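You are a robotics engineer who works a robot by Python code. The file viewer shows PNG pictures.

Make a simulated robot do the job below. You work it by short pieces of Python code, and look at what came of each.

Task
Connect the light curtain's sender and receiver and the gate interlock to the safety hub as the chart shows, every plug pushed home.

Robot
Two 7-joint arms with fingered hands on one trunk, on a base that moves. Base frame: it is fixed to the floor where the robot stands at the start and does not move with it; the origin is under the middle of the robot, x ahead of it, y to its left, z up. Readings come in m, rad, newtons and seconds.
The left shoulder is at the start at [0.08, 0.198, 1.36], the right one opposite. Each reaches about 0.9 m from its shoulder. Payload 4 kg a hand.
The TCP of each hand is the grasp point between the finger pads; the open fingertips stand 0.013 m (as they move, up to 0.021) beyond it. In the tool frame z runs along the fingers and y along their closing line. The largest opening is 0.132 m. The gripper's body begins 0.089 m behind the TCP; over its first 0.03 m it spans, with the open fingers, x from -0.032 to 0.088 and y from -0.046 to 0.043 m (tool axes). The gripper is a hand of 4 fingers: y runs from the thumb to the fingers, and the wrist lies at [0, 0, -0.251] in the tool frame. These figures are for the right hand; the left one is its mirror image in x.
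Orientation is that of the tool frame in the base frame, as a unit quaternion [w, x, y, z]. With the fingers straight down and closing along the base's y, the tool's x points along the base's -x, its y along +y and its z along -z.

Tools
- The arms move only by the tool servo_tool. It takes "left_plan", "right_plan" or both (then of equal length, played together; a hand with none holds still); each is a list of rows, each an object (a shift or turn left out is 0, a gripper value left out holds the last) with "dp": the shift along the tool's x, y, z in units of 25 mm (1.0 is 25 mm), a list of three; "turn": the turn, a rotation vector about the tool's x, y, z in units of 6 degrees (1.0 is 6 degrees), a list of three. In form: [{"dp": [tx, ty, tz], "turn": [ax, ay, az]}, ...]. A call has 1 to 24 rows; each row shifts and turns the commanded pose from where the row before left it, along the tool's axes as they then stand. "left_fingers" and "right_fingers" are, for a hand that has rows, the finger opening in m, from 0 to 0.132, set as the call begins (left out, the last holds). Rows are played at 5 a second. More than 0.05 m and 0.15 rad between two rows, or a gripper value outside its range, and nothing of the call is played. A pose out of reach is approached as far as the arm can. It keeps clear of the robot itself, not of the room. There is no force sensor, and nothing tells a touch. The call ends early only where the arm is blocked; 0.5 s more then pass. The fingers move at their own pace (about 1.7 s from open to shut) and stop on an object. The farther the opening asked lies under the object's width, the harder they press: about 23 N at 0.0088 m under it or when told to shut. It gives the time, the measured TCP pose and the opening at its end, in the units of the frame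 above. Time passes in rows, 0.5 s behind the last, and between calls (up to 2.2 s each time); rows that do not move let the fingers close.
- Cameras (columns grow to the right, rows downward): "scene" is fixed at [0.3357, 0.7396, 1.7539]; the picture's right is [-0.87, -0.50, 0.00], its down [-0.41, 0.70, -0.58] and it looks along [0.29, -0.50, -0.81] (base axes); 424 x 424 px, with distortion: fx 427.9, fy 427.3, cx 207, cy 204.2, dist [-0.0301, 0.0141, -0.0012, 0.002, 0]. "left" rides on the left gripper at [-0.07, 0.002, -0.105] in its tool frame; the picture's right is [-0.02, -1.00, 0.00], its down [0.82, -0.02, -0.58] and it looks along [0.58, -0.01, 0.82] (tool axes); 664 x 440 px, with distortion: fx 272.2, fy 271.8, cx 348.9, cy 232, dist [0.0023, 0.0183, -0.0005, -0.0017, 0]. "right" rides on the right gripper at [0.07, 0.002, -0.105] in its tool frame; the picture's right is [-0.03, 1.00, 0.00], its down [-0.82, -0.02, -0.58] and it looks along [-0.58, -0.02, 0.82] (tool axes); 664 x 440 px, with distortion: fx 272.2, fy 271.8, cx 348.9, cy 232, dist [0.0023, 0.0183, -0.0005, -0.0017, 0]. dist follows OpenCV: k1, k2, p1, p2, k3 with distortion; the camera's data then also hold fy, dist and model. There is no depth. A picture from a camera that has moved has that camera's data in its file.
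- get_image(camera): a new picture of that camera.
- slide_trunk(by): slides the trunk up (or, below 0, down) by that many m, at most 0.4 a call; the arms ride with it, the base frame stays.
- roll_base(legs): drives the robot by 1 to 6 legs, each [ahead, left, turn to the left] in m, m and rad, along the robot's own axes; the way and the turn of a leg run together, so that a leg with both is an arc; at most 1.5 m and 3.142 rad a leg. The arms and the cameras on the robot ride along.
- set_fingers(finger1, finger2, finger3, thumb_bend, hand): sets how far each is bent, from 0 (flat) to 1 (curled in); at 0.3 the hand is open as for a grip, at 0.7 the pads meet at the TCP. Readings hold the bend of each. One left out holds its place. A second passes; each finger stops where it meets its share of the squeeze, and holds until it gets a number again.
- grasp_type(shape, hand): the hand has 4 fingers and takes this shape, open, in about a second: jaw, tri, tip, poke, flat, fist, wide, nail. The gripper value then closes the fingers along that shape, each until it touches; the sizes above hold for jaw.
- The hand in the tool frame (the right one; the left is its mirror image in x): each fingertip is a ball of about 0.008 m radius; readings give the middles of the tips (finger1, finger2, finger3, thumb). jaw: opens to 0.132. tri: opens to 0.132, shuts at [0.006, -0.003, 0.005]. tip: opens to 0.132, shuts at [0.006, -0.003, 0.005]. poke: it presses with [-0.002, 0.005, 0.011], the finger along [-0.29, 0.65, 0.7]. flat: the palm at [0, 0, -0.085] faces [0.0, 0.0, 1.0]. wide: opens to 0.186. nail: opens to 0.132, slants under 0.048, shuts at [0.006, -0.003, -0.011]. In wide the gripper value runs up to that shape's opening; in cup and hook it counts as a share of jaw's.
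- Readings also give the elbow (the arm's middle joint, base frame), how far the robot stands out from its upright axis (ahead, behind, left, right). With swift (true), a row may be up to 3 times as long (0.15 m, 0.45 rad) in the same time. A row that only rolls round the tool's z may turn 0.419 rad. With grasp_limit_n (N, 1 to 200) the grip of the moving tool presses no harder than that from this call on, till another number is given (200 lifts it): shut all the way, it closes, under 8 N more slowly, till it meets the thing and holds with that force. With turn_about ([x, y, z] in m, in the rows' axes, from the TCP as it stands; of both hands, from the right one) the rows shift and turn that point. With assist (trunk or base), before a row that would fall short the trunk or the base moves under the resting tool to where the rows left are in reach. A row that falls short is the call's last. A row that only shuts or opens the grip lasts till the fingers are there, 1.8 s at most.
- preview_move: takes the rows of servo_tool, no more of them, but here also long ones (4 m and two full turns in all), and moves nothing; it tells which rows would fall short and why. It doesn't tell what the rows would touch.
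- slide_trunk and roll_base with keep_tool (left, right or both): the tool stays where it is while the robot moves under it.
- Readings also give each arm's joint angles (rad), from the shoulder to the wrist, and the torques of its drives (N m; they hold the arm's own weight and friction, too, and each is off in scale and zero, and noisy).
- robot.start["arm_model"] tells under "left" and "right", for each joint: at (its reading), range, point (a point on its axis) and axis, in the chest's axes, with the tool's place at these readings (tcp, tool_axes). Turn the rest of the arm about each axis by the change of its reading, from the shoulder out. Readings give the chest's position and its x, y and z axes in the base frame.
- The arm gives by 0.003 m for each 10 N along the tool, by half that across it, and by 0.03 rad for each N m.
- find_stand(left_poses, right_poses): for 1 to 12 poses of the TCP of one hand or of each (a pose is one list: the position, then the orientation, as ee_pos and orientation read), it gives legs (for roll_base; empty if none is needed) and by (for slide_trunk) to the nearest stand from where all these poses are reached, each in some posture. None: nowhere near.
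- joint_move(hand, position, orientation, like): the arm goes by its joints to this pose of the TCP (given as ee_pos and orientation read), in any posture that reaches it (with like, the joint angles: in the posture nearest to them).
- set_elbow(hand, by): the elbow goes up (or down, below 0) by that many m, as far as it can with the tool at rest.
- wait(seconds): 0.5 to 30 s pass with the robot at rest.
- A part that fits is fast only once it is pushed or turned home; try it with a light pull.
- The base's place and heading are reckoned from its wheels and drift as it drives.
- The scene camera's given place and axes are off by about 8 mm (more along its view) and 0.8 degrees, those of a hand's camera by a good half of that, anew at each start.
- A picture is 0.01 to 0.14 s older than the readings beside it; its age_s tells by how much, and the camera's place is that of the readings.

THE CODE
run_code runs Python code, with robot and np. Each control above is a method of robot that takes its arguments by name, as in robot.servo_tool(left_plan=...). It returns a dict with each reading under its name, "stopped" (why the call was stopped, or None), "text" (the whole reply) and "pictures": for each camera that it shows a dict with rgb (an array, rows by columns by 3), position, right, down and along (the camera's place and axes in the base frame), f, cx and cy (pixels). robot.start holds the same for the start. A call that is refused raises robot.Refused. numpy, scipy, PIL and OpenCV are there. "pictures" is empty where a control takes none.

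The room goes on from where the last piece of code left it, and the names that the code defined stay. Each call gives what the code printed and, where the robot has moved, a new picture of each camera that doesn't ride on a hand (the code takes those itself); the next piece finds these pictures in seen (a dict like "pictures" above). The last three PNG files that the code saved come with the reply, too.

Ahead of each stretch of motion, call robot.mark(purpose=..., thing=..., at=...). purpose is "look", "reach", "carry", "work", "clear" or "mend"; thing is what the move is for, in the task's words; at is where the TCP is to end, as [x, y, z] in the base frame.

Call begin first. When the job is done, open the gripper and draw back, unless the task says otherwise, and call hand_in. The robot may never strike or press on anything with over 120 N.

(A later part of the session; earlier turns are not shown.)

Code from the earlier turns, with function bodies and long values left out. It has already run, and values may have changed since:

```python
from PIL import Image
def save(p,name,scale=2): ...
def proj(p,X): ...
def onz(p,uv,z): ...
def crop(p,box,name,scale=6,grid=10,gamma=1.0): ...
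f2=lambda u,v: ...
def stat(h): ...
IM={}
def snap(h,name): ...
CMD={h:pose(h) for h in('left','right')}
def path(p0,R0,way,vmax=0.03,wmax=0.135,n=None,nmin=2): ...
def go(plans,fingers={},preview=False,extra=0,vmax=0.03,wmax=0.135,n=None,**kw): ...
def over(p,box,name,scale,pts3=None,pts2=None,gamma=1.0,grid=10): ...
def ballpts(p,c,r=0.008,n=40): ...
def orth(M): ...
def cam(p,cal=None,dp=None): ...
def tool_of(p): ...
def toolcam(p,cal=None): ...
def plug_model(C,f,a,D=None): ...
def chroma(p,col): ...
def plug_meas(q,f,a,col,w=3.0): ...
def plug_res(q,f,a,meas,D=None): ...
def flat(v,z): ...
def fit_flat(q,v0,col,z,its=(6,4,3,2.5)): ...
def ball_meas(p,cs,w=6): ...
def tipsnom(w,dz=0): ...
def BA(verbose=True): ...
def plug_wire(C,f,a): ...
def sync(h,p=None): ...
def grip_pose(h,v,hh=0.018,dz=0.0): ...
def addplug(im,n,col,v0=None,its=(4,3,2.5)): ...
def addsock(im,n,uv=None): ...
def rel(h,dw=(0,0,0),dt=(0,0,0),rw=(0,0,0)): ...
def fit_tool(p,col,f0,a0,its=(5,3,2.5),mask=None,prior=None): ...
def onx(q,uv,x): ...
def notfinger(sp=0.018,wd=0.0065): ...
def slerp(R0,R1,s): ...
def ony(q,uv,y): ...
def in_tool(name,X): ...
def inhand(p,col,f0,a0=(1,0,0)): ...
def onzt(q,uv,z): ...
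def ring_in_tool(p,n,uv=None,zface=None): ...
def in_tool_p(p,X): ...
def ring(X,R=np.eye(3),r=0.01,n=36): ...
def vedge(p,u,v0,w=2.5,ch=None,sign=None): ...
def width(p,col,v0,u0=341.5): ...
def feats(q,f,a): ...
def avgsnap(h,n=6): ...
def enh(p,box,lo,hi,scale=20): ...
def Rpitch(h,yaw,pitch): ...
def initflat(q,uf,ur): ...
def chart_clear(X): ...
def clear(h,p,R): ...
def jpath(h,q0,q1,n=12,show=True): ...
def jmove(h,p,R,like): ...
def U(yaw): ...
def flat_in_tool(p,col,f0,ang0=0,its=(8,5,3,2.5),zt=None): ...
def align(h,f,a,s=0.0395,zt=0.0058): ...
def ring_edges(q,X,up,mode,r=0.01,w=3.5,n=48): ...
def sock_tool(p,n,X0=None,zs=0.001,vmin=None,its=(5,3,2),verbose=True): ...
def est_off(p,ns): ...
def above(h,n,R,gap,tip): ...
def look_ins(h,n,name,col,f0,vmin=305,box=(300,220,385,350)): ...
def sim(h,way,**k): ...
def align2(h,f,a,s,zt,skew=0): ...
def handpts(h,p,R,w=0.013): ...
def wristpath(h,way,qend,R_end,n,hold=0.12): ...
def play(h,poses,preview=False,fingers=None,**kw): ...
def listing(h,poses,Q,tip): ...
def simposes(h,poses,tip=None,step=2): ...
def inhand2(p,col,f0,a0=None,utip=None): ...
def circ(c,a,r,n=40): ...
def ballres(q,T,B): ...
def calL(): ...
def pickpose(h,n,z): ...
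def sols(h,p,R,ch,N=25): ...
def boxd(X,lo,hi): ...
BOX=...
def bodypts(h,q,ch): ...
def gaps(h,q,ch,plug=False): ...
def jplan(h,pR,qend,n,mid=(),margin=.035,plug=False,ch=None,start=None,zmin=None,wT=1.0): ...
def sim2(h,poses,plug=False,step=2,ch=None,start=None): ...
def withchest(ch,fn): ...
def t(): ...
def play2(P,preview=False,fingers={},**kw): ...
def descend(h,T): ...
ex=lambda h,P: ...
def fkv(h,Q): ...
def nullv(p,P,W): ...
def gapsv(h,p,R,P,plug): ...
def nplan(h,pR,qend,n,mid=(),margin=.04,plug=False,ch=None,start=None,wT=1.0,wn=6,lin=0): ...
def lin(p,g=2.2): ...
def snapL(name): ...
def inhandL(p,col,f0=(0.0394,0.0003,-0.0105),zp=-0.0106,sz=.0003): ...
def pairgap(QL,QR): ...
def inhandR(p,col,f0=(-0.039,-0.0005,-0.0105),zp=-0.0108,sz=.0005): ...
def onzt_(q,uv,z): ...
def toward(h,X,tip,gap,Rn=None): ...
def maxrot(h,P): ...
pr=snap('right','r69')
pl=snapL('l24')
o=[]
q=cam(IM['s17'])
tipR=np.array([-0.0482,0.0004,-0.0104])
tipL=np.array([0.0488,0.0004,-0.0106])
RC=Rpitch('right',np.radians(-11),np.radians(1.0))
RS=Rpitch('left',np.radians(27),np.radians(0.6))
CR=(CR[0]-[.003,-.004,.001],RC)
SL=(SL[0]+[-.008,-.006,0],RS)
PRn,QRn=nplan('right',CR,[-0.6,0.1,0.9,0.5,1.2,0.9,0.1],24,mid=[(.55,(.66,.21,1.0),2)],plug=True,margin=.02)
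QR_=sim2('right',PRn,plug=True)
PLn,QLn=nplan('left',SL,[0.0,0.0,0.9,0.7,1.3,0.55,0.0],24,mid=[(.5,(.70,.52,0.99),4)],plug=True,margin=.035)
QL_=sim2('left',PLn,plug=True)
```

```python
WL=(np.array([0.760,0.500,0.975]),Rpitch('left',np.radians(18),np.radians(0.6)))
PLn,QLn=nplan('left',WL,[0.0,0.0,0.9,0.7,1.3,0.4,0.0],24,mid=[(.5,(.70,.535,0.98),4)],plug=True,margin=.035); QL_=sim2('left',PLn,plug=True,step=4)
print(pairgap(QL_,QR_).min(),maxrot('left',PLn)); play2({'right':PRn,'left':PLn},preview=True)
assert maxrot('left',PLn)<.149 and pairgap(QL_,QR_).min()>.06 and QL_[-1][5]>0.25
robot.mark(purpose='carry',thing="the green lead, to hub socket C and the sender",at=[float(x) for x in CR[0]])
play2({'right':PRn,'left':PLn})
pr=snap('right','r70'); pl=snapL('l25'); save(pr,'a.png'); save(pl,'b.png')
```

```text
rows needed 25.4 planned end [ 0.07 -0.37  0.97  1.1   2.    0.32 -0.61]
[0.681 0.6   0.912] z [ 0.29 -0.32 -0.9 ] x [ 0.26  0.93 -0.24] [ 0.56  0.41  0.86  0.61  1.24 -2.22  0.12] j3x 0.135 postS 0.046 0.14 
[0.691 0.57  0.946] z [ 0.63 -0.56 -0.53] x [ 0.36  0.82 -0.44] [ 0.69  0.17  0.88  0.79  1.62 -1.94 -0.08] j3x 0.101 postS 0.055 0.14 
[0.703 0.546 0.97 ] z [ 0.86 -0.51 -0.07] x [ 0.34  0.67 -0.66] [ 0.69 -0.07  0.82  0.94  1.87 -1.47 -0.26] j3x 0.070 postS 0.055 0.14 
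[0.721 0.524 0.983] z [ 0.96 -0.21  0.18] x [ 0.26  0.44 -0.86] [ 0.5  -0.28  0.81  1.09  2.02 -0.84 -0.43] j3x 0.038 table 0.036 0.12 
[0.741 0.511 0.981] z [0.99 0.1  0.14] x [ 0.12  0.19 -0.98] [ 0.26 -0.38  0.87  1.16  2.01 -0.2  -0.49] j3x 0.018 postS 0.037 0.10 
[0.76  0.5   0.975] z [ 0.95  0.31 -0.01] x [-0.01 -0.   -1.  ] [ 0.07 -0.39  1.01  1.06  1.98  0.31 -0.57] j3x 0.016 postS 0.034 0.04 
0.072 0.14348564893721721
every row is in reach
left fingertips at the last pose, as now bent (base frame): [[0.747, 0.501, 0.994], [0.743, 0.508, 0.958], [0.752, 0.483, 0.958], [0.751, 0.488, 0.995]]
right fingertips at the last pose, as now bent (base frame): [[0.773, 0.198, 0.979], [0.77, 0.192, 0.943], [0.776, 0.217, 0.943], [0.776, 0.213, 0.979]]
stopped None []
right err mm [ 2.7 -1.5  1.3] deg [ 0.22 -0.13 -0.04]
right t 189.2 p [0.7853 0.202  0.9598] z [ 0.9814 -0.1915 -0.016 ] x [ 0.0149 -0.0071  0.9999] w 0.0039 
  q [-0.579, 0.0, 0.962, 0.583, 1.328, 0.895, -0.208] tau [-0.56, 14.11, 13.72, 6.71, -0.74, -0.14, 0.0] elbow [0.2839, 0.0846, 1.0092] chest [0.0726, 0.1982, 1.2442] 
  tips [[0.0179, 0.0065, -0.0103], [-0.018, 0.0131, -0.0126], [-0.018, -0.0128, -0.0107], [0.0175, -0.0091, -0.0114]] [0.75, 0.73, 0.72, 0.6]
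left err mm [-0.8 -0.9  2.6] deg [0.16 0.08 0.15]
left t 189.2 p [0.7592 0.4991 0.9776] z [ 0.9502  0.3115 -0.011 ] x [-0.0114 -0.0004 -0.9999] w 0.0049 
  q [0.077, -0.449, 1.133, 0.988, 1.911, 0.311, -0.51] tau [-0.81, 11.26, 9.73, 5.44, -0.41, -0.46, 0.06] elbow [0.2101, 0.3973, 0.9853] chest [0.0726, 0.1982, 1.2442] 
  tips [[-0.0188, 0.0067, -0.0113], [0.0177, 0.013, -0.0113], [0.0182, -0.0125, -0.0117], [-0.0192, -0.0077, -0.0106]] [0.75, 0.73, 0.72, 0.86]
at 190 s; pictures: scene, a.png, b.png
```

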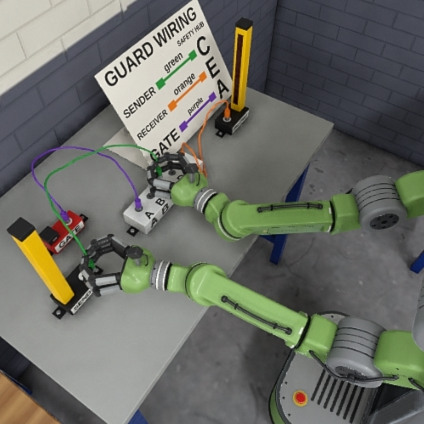

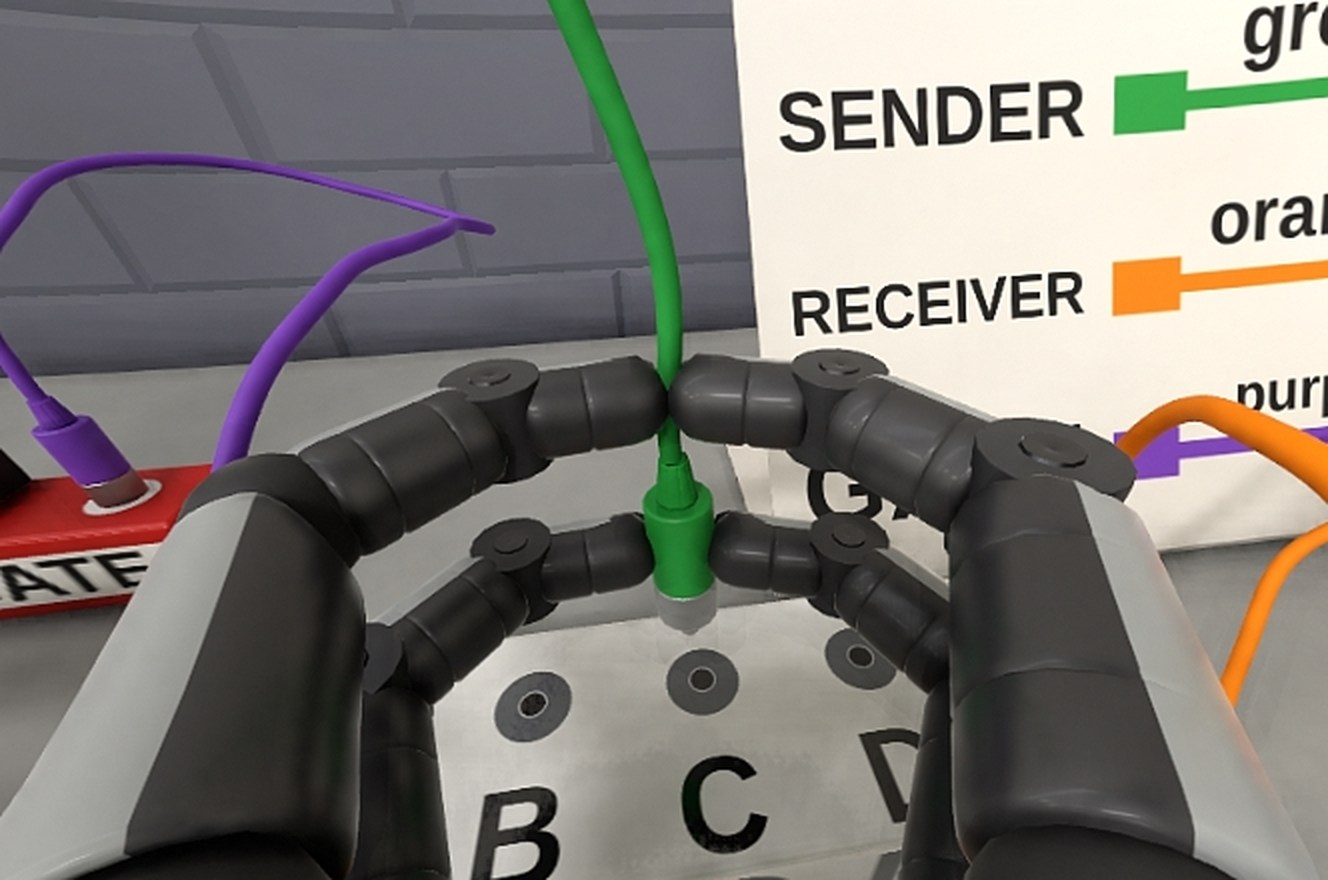

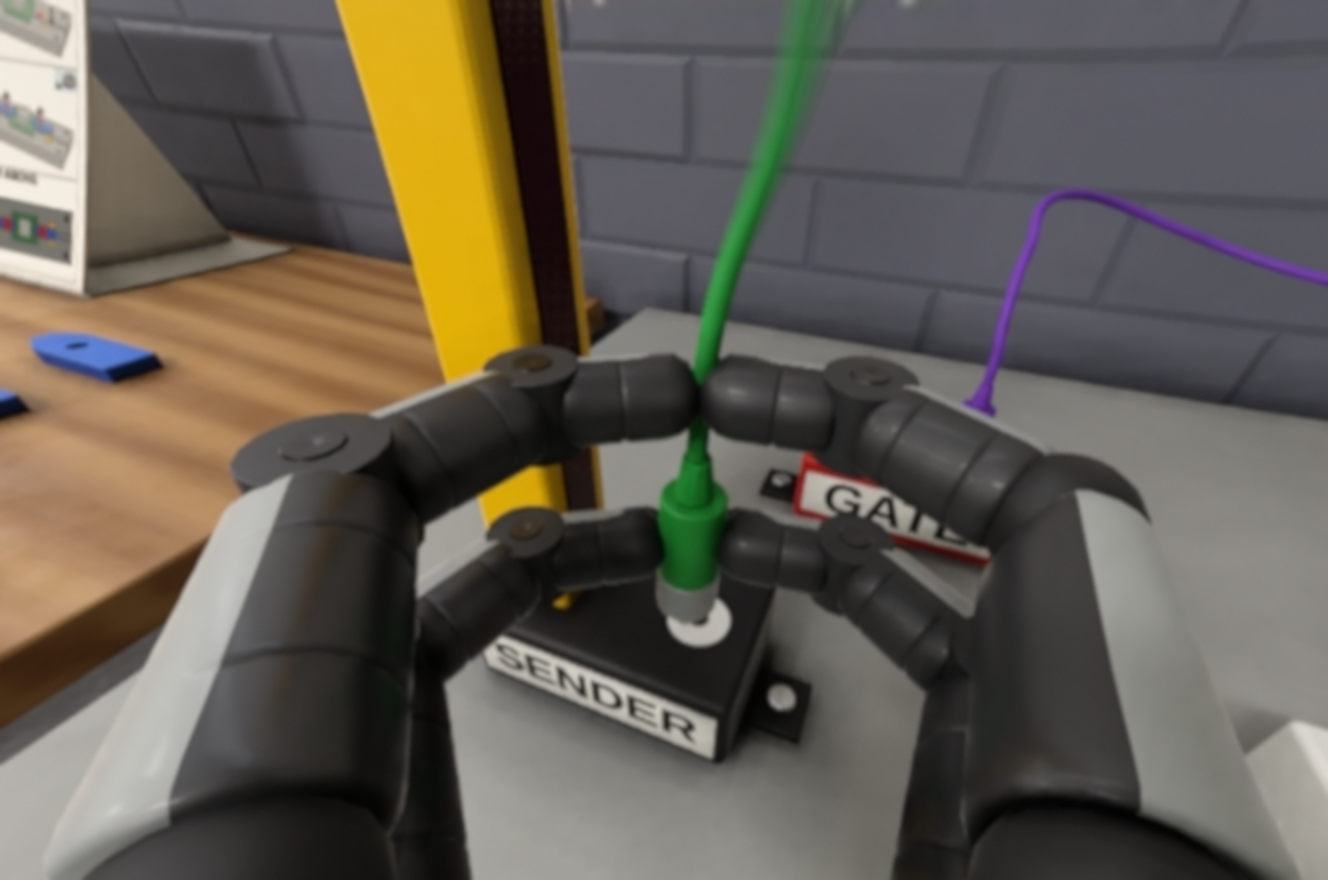

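```python
p=snap('right','r71'); q=toolcam(p)
X=sock_tool(p,'C',its=(10,5,3,2))
f,a,m,res,sd=inhandR(p,'g'); print(f,a,res.std(),'tip',f-a*.009)
over(q,(300,215,390,365),'a.png',7,plug_wire(q['position'],f,a),proj(q,X),gamma=1.0)
```

```text
C in tool [-0.0704  0.0037 -0.0085] n 48 med 0.07 vs map [ 0.5 -2.   0.5]
[-0.0386 -0.0015 -0.009 ] [ 0.9989  0.0261 -0.0379] 0.5408764210209639 tip [-0.0476 -0.0017 -0.0087]
at 191 s; pictures: a.png
```

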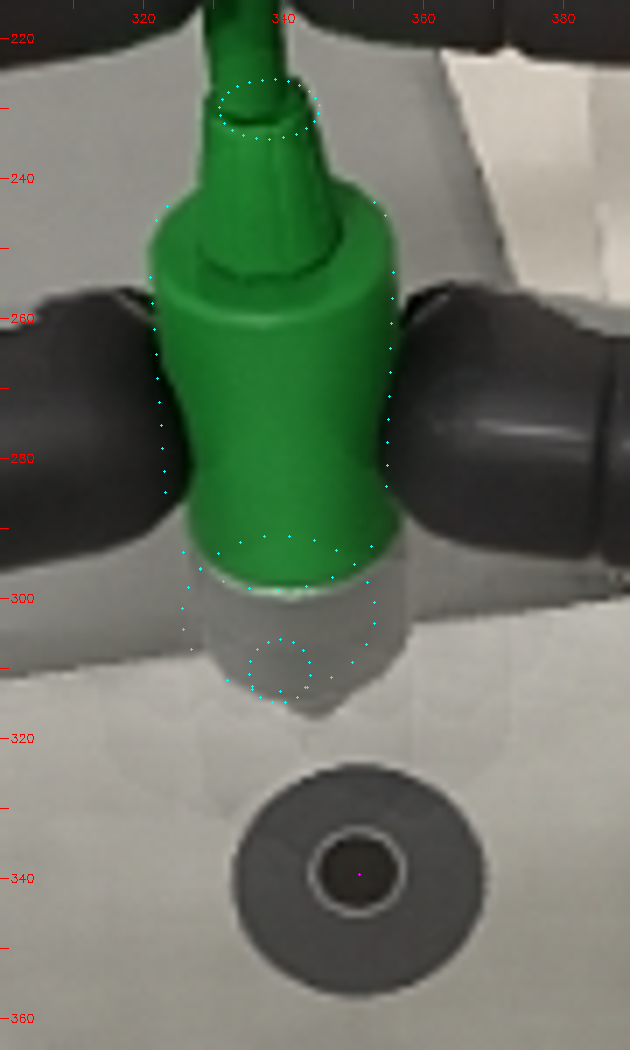

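```python
tg=toward('right',X,(-0.0478,0.0007,-0.0092),0.0024)
robot.mark(purpose='carry',thing="green lead's plug to hub socket C",at=[float(x) for x in tg[0]])
go({'right':[tg]},n=4,grasp_limit_n=200)
p=snap('right','r72'); q=toolcam(p); X=sock_tool(p,'C',vmin=306)
out=[crop(IM[nm],(310,225,380,345),'a.png',7,10,1.0) for nm in('r62','r72')]
Image.fromarray(np.hstack(out)).save('a.png')
```

```text
right err mm [ 0.9 -0.9  3.7] deg [ 0.22 -0.13 -0.04]
right t 191.8 p [0.7832 0.1996 0.942 ] z [ 0.9814 -0.1915 -0.016 ] x [ 0.0149 -0.0071  0.9999] w 0.0032 
  q [-0.574, 0.017, 0.904, 0.579, 1.285, 0.89, -0.143] tau [-0.52, 13.82, 13.32, 7.23, -0.85, -0.18, 0.07] elbow [0.2801, 0.087, 1.0047] chest [0.0724, 0.1981, 1.2442] 
  tips [[0.0178, 0.0053, -0.0108], [-0.0177, 0.0111, -0.0121], [-0.0181, -0.0119, -0.012], [0.0176, -0.0082, -0.0107]] [0.76, 0.73, 0.73, 0.86]
C in tool [-0.051   0.0007 -0.0091] n 35 med 0.06 vs map [-1.  -0.9 -0.3]
at 192 s; pictures: scene, a.png
```

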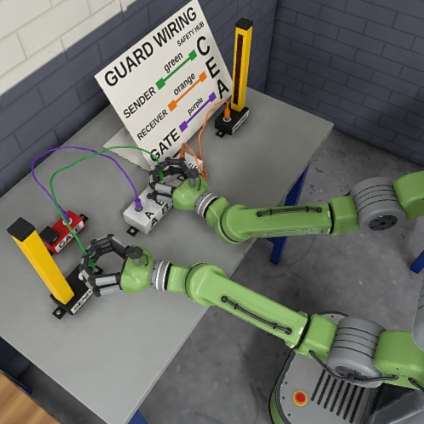

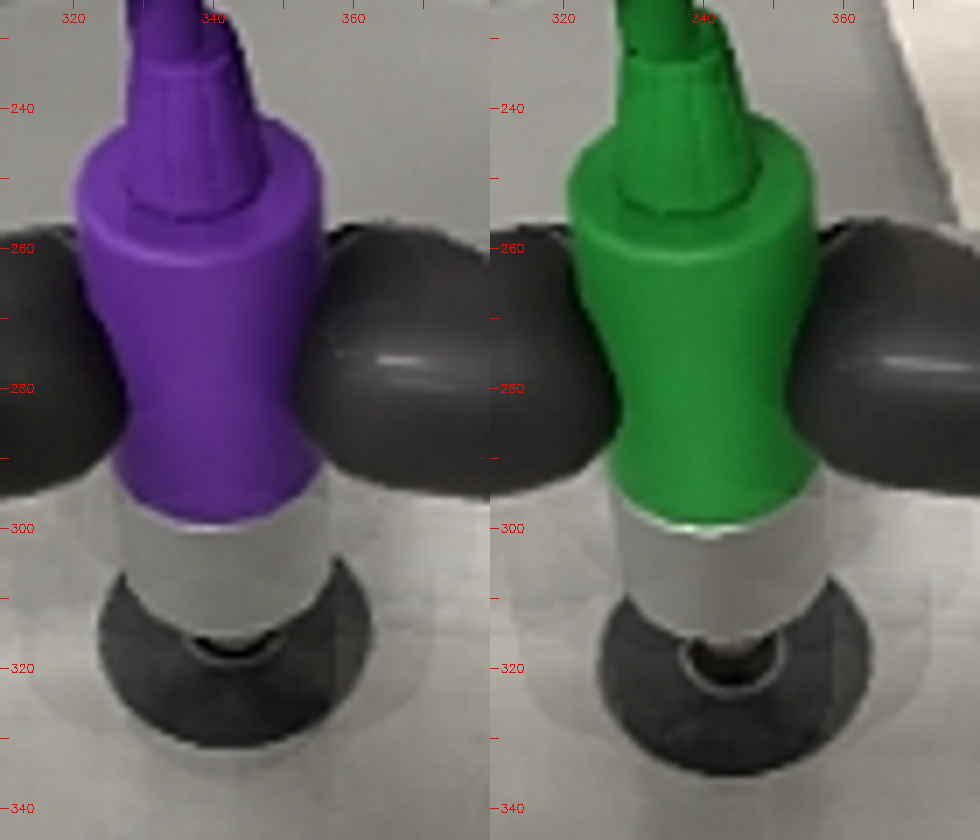

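```python
w0=rel('right',dw=(0,0,-0.0015),dt=(0,0.0003,0.0)); w1=rel('right',dw=(0,0,-0.0135),dt=(0,0.0003,0.0)); w2=rel('right',dw=(0,0,-0.027),dt=(0,0.0003,-0.001))
robot.mark(purpose='work',thing="push the green plug home in hub socket C",at=[float(x) for x in w2[0]])
p0,R0=CMD['right']
P=[w0]+[(w0[0]+(w1[0]-w0[0])*s,R0) for s in(.2,.45,.72,1)]+[(w1[0]+(w2[0]-w1[0])*s,R0) for s in(.28,.56,.82,1)]
play2({'right':P})
p=snap('right','r73'); q=toolcam(p); X=sock_tool(p,'C',vmin=295)
out=[crop(IM[nm],(310,225,380,335),'a.png',7,10,.8) for nm in('r63','r73')]
Image.fromarray(np.hstack(out)).save('a.png')
```

```text
stopped None []
right err mm [ 3.  -0.7 16.5] deg [ 0.39 -0.87  0.04]
right t 194.0 p [0.7842 0.1997 0.9278] z [ 0.9818 -0.19   -0.0038] x [ 0.0019 -0.0101  0.9999] w 0.003 
  q [-0.571, 0.066, 0.822, 0.567, 1.223, 0.892, -0.061] tau [-1.54, 0.46, -0.12, -3.09, 2.89, -0.14, 0.04] elbow [0.2857, 0.0895, 1.0022] chest [0.0672, 0.1964, 1.2448] 
  tips [[0.0176, 0.0059, -0.0113], [-0.0177, 0.0111, -0.0121], [-0.0181, -0.0119, -0.012], [0.0176, -0.0082, -0.0107]] [0.76, 0.73, 0.73, 0.86]
C in tool [-0.0369  0.0006 -0.0106] n 30 med 0.07 vs map [ 0.3 -1.2  0.2]
at 194 s; pictures: scene, a.png
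```

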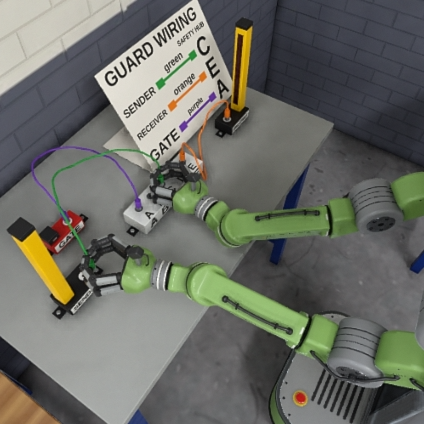

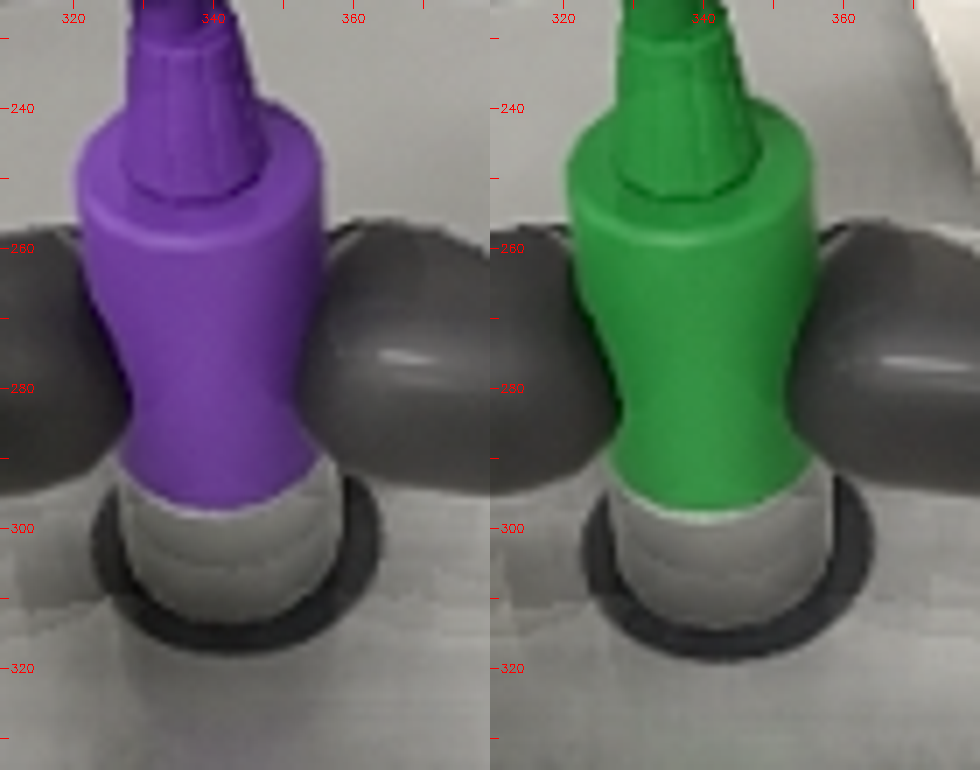

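```python
tg=rel('right',dw=(0,0,0.0185),dt=(0,0,0.001))
robot.mark(purpose='work',thing="light pull on the green plug in hub socket C",at=[float(x) for x in tg[0]])
go({'right':[tg]},n=5,extra=1)
p=snap('right','r74'); q=toolcam(p); X=sock_tool(p,'C',vmin=295)
out=[crop(IM[nm],(310,225,380,335),'a.png',7,10,.8) for nm in('r73','r74')]
Image.fromarray(np.hstack(out)).save('a.png')
```

```text
right err mm [ 2.7 -1.  -1.5] deg [ 0.24  0.12 -0.04]
right t 195.3 p [0.7849 0.1992 0.9283] z [ 0.9813 -0.1913 -0.0202] x [ 0.0192 -0.0075  0.9998] w 0.003 
  q [-0.572, 0.033, 0.867, 0.576, 1.262, 0.89, -0.11] tau [-0.16, 15.79, 15.33, 8.91, -1.55, 0.07, 0.01] elbow [0.2814, 0.086, 1.0002] chest [0.0711, 0.197, 1.2436] 
  tips [[0.0176, 0.0059, -0.0113], [-0.0177, 0.0111, -0.0121], [-0.0181, -0.0119, -0.012], [0.0176, -0.0082, -0.0107]] [0.76, 0.73, 0.73, 0.86]
C in tool [-0.0384  0.0001 -0.01  ] n 32 med 0.06 vs map [-0.9 -1.   1.7]
at 195 s; pictures: scene, a.png
```

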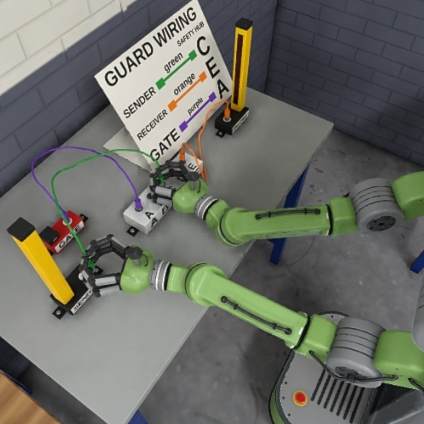

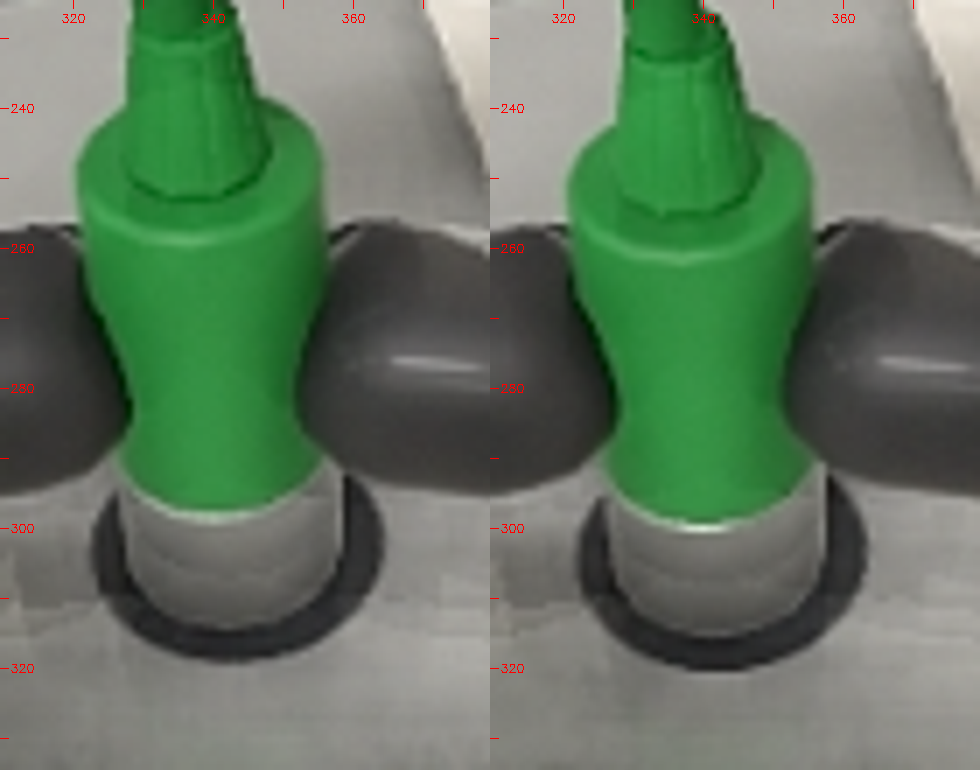

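```python
tg=rel('right',dw=(0,0,-0.002))
E1=(tg[0]+tg[1]@np.array([0.004,-0.001,-0.03]),tg[1]); E2=(np.array([0.715,0.222,0.95]),Rpitch('right',np.radians(-4),np.radians(1))); E3=(np.array([0.665,0.222,0.965]),Rpitch('right',np.radians(8),np.radians(2)))
robot.mark(purpose='clear',thing="green plug in hub socket C",at=[float(x) for x in E3[0]])
go({'right':[tg]},{'right':0.024},n=1,extra=3)
pl=snapL('l26'); Xs=sock_tool(lin(pl,1.8),'sender',vmin=312,its=(6,4,3))
SL=above('left','sender',RS,0.02,tipL); SL=(SL[0]+[-.001,-.002,0],RS)
Pr=path(*CMD['right'],[E1,E2,E3],n=12); Pl=[CMD['left']]*3+path(*CMD['left'],[SL],n=9)
QR_=sim2('right',Pr); QL_=sim2('left',Pl,plug=True); print(pairgap(QL_,QR_))
pr=snap('right','r75'); save(pr,'a.png')
```

```text
right err mm [ 2.4 -2.8  0.8] deg [ 0.14 -0.12 -0.12]
right t 196.5 p [0.7846 0.1974 0.9286] z [ 0.9811 -0.1929 -0.0159] x [ 0.0151 -0.0057  0.9999] w 0.0247 
  q [-0.571, 0.04, 0.859, 0.574, 1.255, 0.888, -0.101] tau [-0.32, 13.42, 13.18, 6.79, -0.68, -0.07, 0.01] elbow [0.2798, 0.0844, 1.0003] chest [0.0706, 0.1977, 1.2446] 
  tips [[0.0178, 0.0202, -0.0117], [-0.0179, 0.0196, -0.0107], [-0.0178, -0.0199, -0.0108], [0.0181, -0.0198, -0.0112]] [0.68, 0.68, 0.68, 0.53]
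sender in tool [ 0.0926 -0.0047  0.028 ] n 20 med 0.05 vs map [ 2.  0. -0.]
[0.767 0.204 0.93 ] z [ 0.98 -0.19 -0.02] x [ 0.02 -0.    1.  ] [-0.6  -0.02  0.9   0.6   1.26  0.92 -0.14] j3x 0.075 o5 -0.001 0.00 
[0.745 0.21  0.936] z [ 0.99 -0.17 -0.02] x [ 0.02 -0.    1.  ] [-0.63 -0.13  0.98  0.66  1.29  0.93 -0.18] j3x 0.061 o6 -0.000 0.03 
[0.725 0.218 0.945] z [ 0.99 -0.1  -0.02] x [ 0.02 -0.    1.  ] [-0.64 -0.26  1.07  0.74  1.35  0.87 -0.21] j3x 0.044 o6 0.008 0.03 
[0.703 0.222 0.954] z [ 1.   -0.02 -0.02] x [ 0.02 -0.    1.  ] [-0.64 -0.42  1.16  0.83  1.42  0.77 -0.24] j3x 0.024 o6 0.022 0.05 
[0.68  0.222 0.961] z [ 1.    0.08 -0.03] x [0.03 0.   1.  ] [-0.63 -0.58  1.25  0.93  1.51  0.64 -0.27] j3x 0.004 o6 0.031 0.05 
[0.665 0.222 0.965] z [ 0.99  0.14 -0.03] x [0.03 0.   1.  ] [-0.61 -0.69  1.31  0.98  1.57  0.55 -0.28] j3x -0.009 o6 0.040 0.02 
[0.76  0.5   0.975] z [ 0.95  0.31 -0.01] x [-0.01 -0.   -1.  ] [ 0.07 -0.42  1.11  0.98  1.9   0.3  -0.5 ] j3x 0.010 postS 0.034 0.00 
[0.762 0.5   0.974] z [ 0.95  0.32 -0.01] x [-0.01 -0.   -1.  ] [ 0.07 -0.4   1.08  0.99  1.88  0.32 -0.48] j3x 0.013 postS 0.033 0.01 
[0.77  0.502 0.969] z [ 0.94  0.35 -0.01] x [-0.01 -0.   -1.  ] [ 0.05 -0.33  1.    1.    1.8   0.38 -0.43] j3x 0.024 postS 0.027 0.02 
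[0.778 0.503 0.963] z [ 0.92  0.39 -0.01] x [-0.01 -0.   -1.  ] [ 0.03 -0.25  0.92  0.99  1.71  0.45 -0.38] j3x 0.036 postS 0.021 0.02 
[0.786 0.504 0.957] z [ 0.9   0.43 -0.01] x [-0.01 -0.   -1.  ] [ 0.   -0.18  0.86  0.97  1.63  0.52 -0.34] j3x 0.048 postS 0.016 0.02 
[0.792 0.505 0.954] z [ 0.89  0.45 -0.01] x [-0.01 -0.   -1.  ] [-0.01 -0.13  0.82  0.96  1.58  0.56 -0.31] j3x 0.056 postS 0.013 0.01 
[0.079 0.076 0.073 0.075 0.074 0.07  0.068 0.076 0.085 0.079 0.07  0.067]
at 197 s; pictures: scene, a.png
```

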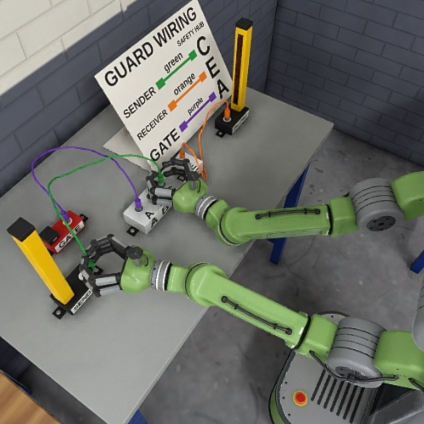

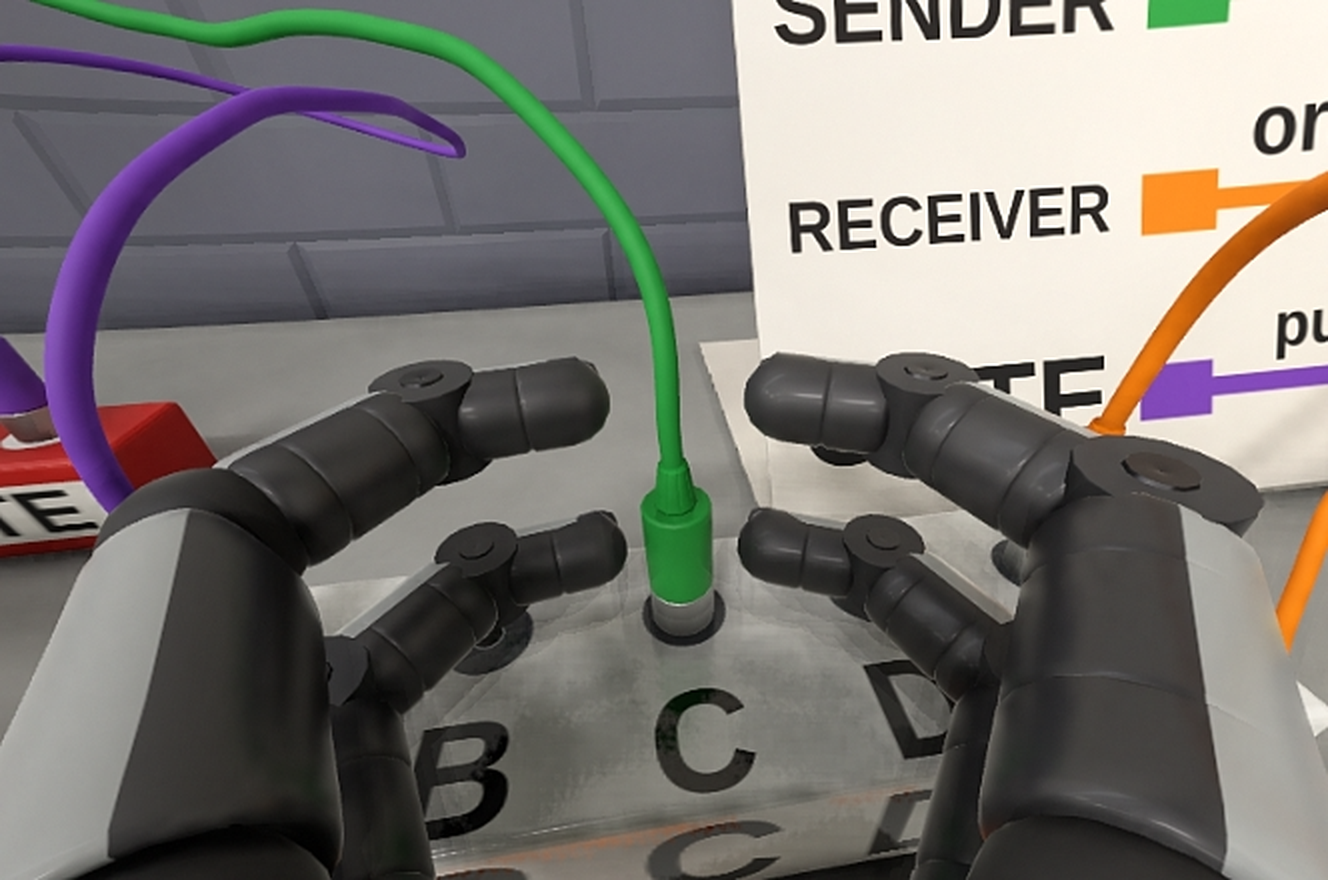

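```python
p0,R0=CMD['right']
E1=(p0+R0@np.array([0.002,-0.003,-0.02]),R0); E2=(np.array([0.738,0.226,0.938]),Rpitch('right',np.radians(-7),np.radians(1))); E3=(np.array([0.67,0.225,0.96]),Rpitch('right',np.radians(8),np.radians(2)))
Pr=path(*CMD['right'],[E1,E2,E3],n=12); Pl=[CMD['left']]*3+path(*CMD['left'],[SL],n=9)
QR_=sim2('right',Pr); print(pairgap(QL_,QR_))
assert pairgap(QL_,QR_).min()>.045
robot.mark(purpose='carry',thing="green lead's other plug to the sender",at=[float(x) for x in SL[0]])
play2({'right':Pr,'left':Pl},grasp_limit_n=8)
pl=snapL('l27'); save(pl,'b.png'); q=toolcam(pl); X=sock_tool(lin(pl,1.8),'sender',vmin=312)
f,a,m,res,sd=inhandL(pl,'g'); print(f,a,res.std(),'tip',f-a*.009)
over(q,(300,215,390,365),'a.png',7,plug_wire(q['position'],f,a),proj(q,X),gamma=.8)
```

```text
[0.768 0.205 0.93 ] z [ 0.98 -0.19 -0.02] x [ 0.02 -0.    1.  ] [-0.6  -0.01  0.89  0.6   1.26  0.92 -0.13] j3x 0.077 o5 0.001 0.00 
[0.749 0.218 0.935] z [ 0.99 -0.15 -0.02] x [ 0.02 -0.    1.  ] [-0.63 -0.1   0.96  0.65  1.29  0.91 -0.17] j3x 0.064 o6 0.007 0.03 
[0.729 0.226 0.941] z [ 1.   -0.09 -0.02] x [ 0.02 -0.    1.  ] [-0.65 -0.23  1.04  0.72  1.34  0.86 -0.2 ] j3x 0.048 o6 0.012 0.04 
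[0.707 0.226 0.948] z [ 1.   -0.   -0.03] x [0.03 0.   1.  ] [-0.64 -0.4   1.15  0.82  1.42  0.74 -0.22] j3x 0.026 o6 0.019 0.04 
[0.684 0.225 0.955] z [ 1.    0.08 -0.03] x [0.03 0.   1.  ] [-0.62 -0.56  1.24  0.9   1.5   0.63 -0.24] j3x 0.007 o6 0.030 0.04 
[0.67  0.225 0.96 ] z [ 0.99  0.14 -0.03] x [0.03 0.   1.  ] [-0.61 -0.66  1.29  0.96  1.55  0.55 -0.26] j3x -0.005 o6 0.037 0.02 
[0.079 0.075 0.073 0.07  0.068 0.067 0.071 0.077 0.085 0.079 0.07  0.066]
stopped None []
right err mm [ 3.5 -3.2  0.9] deg [ 0.07 -0.13 -0.14]
right t 200.1 p [0.6735 0.2218 0.9609] z [ 0.9901  0.1368 -0.0325] x [0.0323 0.0036 0.9995] w 0.0246 
  q [-0.611, -0.656, 1.309, 0.923, 1.515, 0.548, -0.218] tau [-0.17, 7.38, 12.36, 6.95, -0.46, -0.2, 0.03] elbow [0.1711, 0.0153, 1.0038] chest [0.0719, 0.1972, 1.2495] 
  tips [[0.0178, 0.0202, -0.0117], [-0.0179, 0.0196, -0.0107], [-0.0178, -0.0199, -0.0108], [0.0181, -0.0198, -0.0112]] [0.68, 0.68, 0.68, 0.53]
left err mm [-1.7 -1.4 -0.1] deg [0.1  0.17 0.15]
left t 200.1 p [0.7898 0.504  0.9534] z [ 0.8897  0.4563 -0.0124] x [-0.0124 -0.003  -0.9999] w 0.0046 
  q [-0.007, -0.15, 0.819, 0.97, 1.576, 0.569, -0.312] tau [0.11, 15.69, 10.78, 6.32, -0.68, -0.45, 0.08] elbow [0.2589, 0.3933, 0.9725] chest [0.0719, 0.1972, 1.2495] 
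  tips [[-0.0188, 0.0067, -0.0113], [0.0177, 0.013, -0.0113], [0.0182, -0.0125, -0.0117], [-0.0192, -0.0077, -0.0106]] [0.75, 0.73, 0.72, 0.86]
sender in tool [ 0.0689  0.0023 -0.004 ] n 42 med 0.04 vs map [ 1.8  1.9 -0.7]
[ 0.0389  0.0006 -0.0074] [-0.9933 -0.0257 -0.1124] 0.30632664776425966 tip [ 0.0478  0.0008 -0.0064]
at 200 s; pictures: scene, b.png, a.png
```

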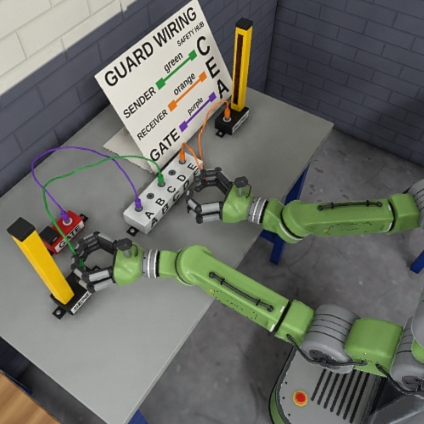

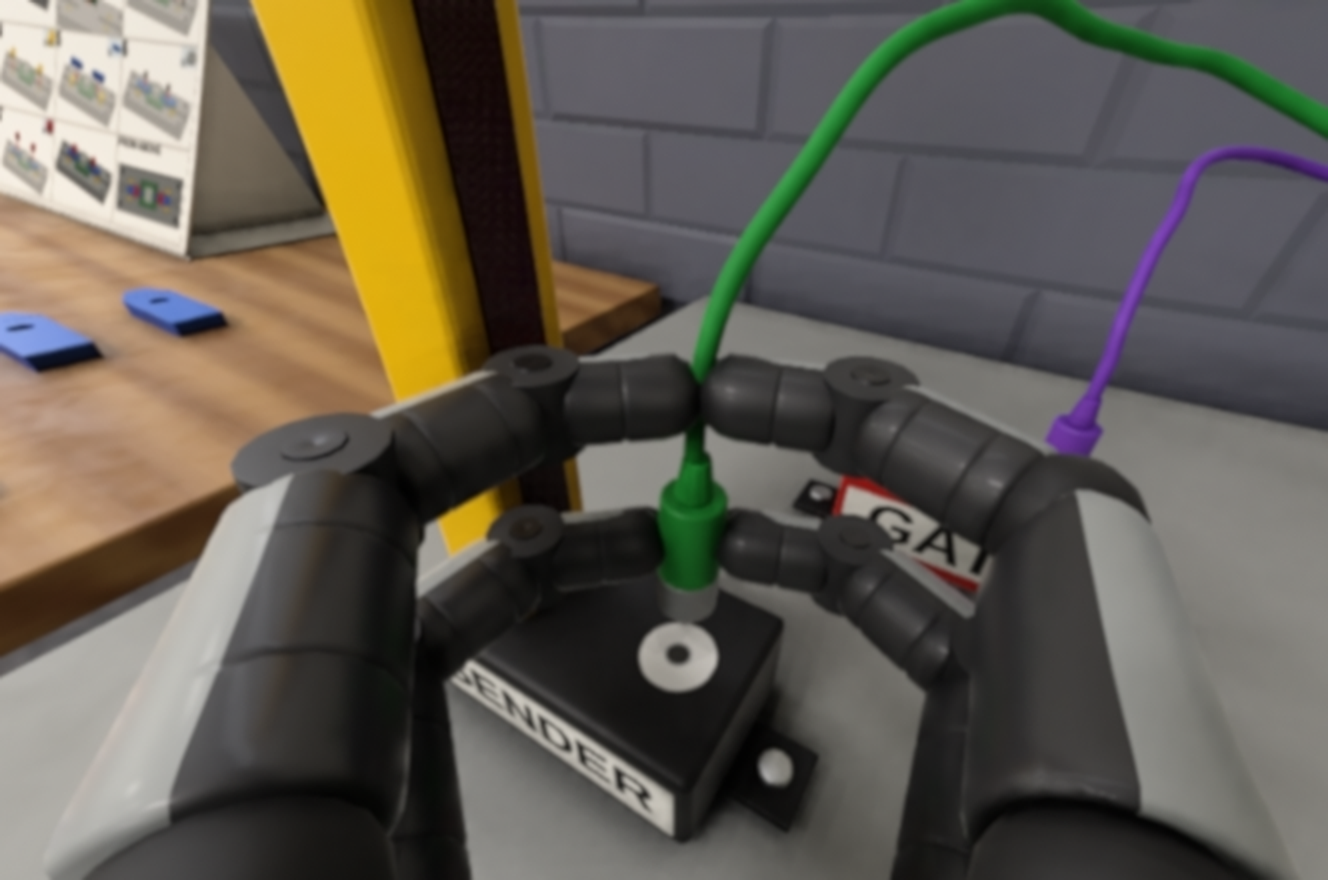

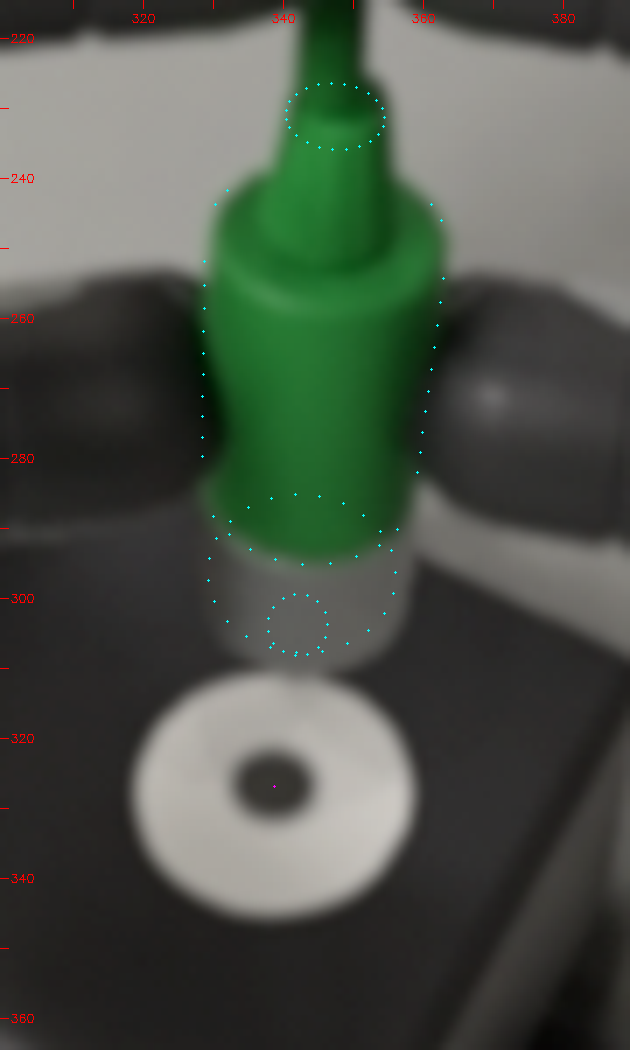

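```python
tg=toward('left',X,(0.0485,0.0004,-0.0084),0.0028,Rpitch('left',np.radians(27),np.radians(2.0)))
robot.mark(purpose='carry',thing="green lead's other plug to the sender",at=[float(x) for x in tg[0]])
go({'left':[tg]},n=4,grasp_limit_n=200)
pl=snapL('l28'); q=toolcam(pl); X=sock_tool(lin(pl,1.8),'sender',vmin=302)
f,a,m,res,sd=inhandL(pl,'g',sz=.0007); print(f,a,res.std(),'tip',f-a*.009)
out=[crop(IM[nm],(310,225,380,345),'a.png',7,10,.7) for nm in('l14','l28')]
Image.fromarray(np.hstack(out)).save('a.png'); save(pl,'b.png')
```

```text
left err mm [-0.  -0.5  1. ] deg [0.05 0.09 0.23]
left t 201.3 p [0.7954 0.509  0.9367] z [ 0.8886  0.4573 -0.036 ] x [-0.0327 -0.0152 -0.9994] w 0.003 
  q [0.005, -0.112, 0.778, 0.937, 1.567, 0.555, -0.281] tau [-0.06, 16.1, 11.29, 5.84, -0.69, -0.42, 0.02] elbow [0.2628, 0.3947, 0.9702] chest [0.072, 0.1973, 1.2495] 
  tips [[-0.0181, 0.0046, -0.0123], [0.0183, 0.0121, -0.0118], [0.0183, -0.0124, -0.0123], [-0.0178, -0.007, -0.0121]] [0.76, 0.73, 0.73, 0.86]
sender in tool [ 0.0519 -0.0002 -0.0103] n 36 med 0.06 vs map [ 0.9 -1.1  0. ]
[ 0.0406 -0.0017 -0.0073] [-0.9974  0.0453 -0.0563] 0.45493296455773535 tip [ 0.0496 -0.0021 -0.0067]
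at 201 s; pictures: scene, a.png, b.png
```

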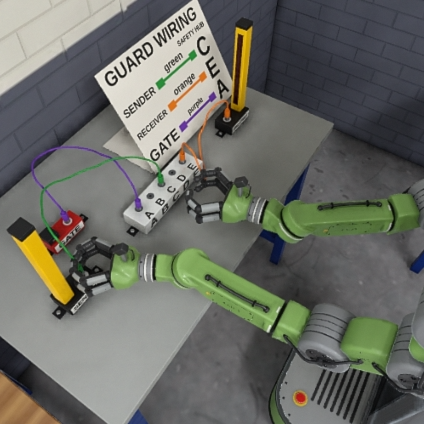

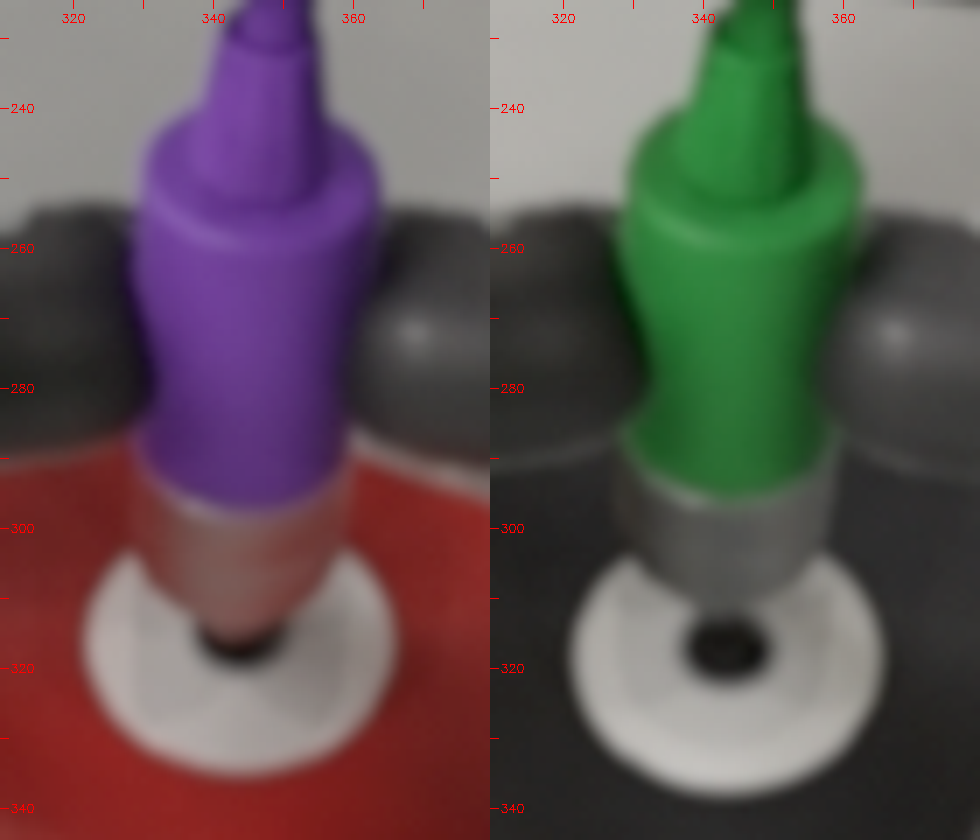

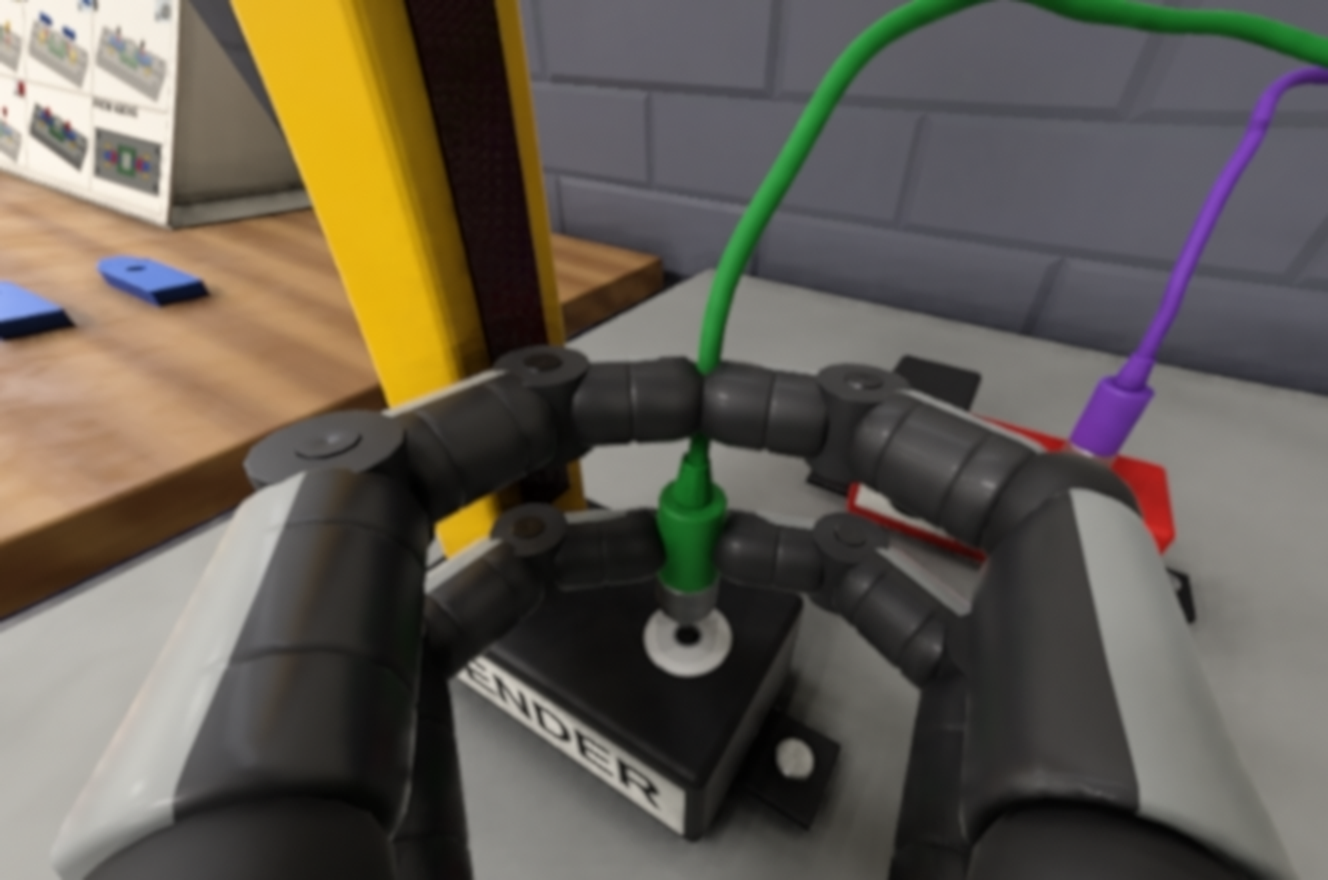

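```python
w0=rel('left',dw=(0,0,-0.001),dt=(0,0.0,-0.0018)); w1=rel('left',dw=(0,0,-0.0135),dt=(0,0.0,-0.0018)); w2=rel('left',dw=(0,0,-0.027),dt=(0,0.0004,-0.0027))
robot.mark(purpose='work',thing="push the green plug home in the sender",at=[float(x) for x in w2[0]])
p0,R0=CMD['left']
P=[w0]+[(w0[0]+(w1[0]-w0[0])*s,R0) for s in(.15,.42,.72,1)]+[(w1[0]+(w2[0]-w1[0])*s,R0) for s in(.28,.56,.82,1)]
play2({'left':P})
pl=snapL('l29'); X=sock_tool(lin(pl,1.8),'sender',vmin=292)
out=[crop(IM[nm],(310,225,380,335),'a.png',7,10,.7) for nm in('l18','l29')]
Image.fromarray(np.hstack(out)).save('a.png')
```

```text
stopped None []
left err mm [-0.  -2.1 13.9] deg [ 0.29 -0.6   0.17]
left t 203.3 p [0.7928 0.5066 0.9227] z [ 0.8894  0.4565 -0.0233] x [-0.0207 -0.0108 -0.9997] w 0.0028 
  q [0.002, -0.072, 0.691, 0.948, 1.473, 0.552, -0.176] tau [-1.41, -0.02, 0.23, -2.3, 2.47, 0.13, 0.1] elbow [0.2638, 0.394, 0.9643] chest [0.0675, 0.1966, 1.2489] 
  tips [[-0.0181, 0.0046, -0.0123], [0.0183, 0.0121, -0.0118], [0.0183, -0.0124, -0.0123], [-0.0178, -0.007, -0.0121]] [0.76, 0.73, 0.73, 0.86]
sender in tool [ 0.0392  0.0005 -0.0078] n 28 med 0.08 vs map [ 1.6  0.3 -0.7]
at 203 s; pictures: scene, a.png
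```

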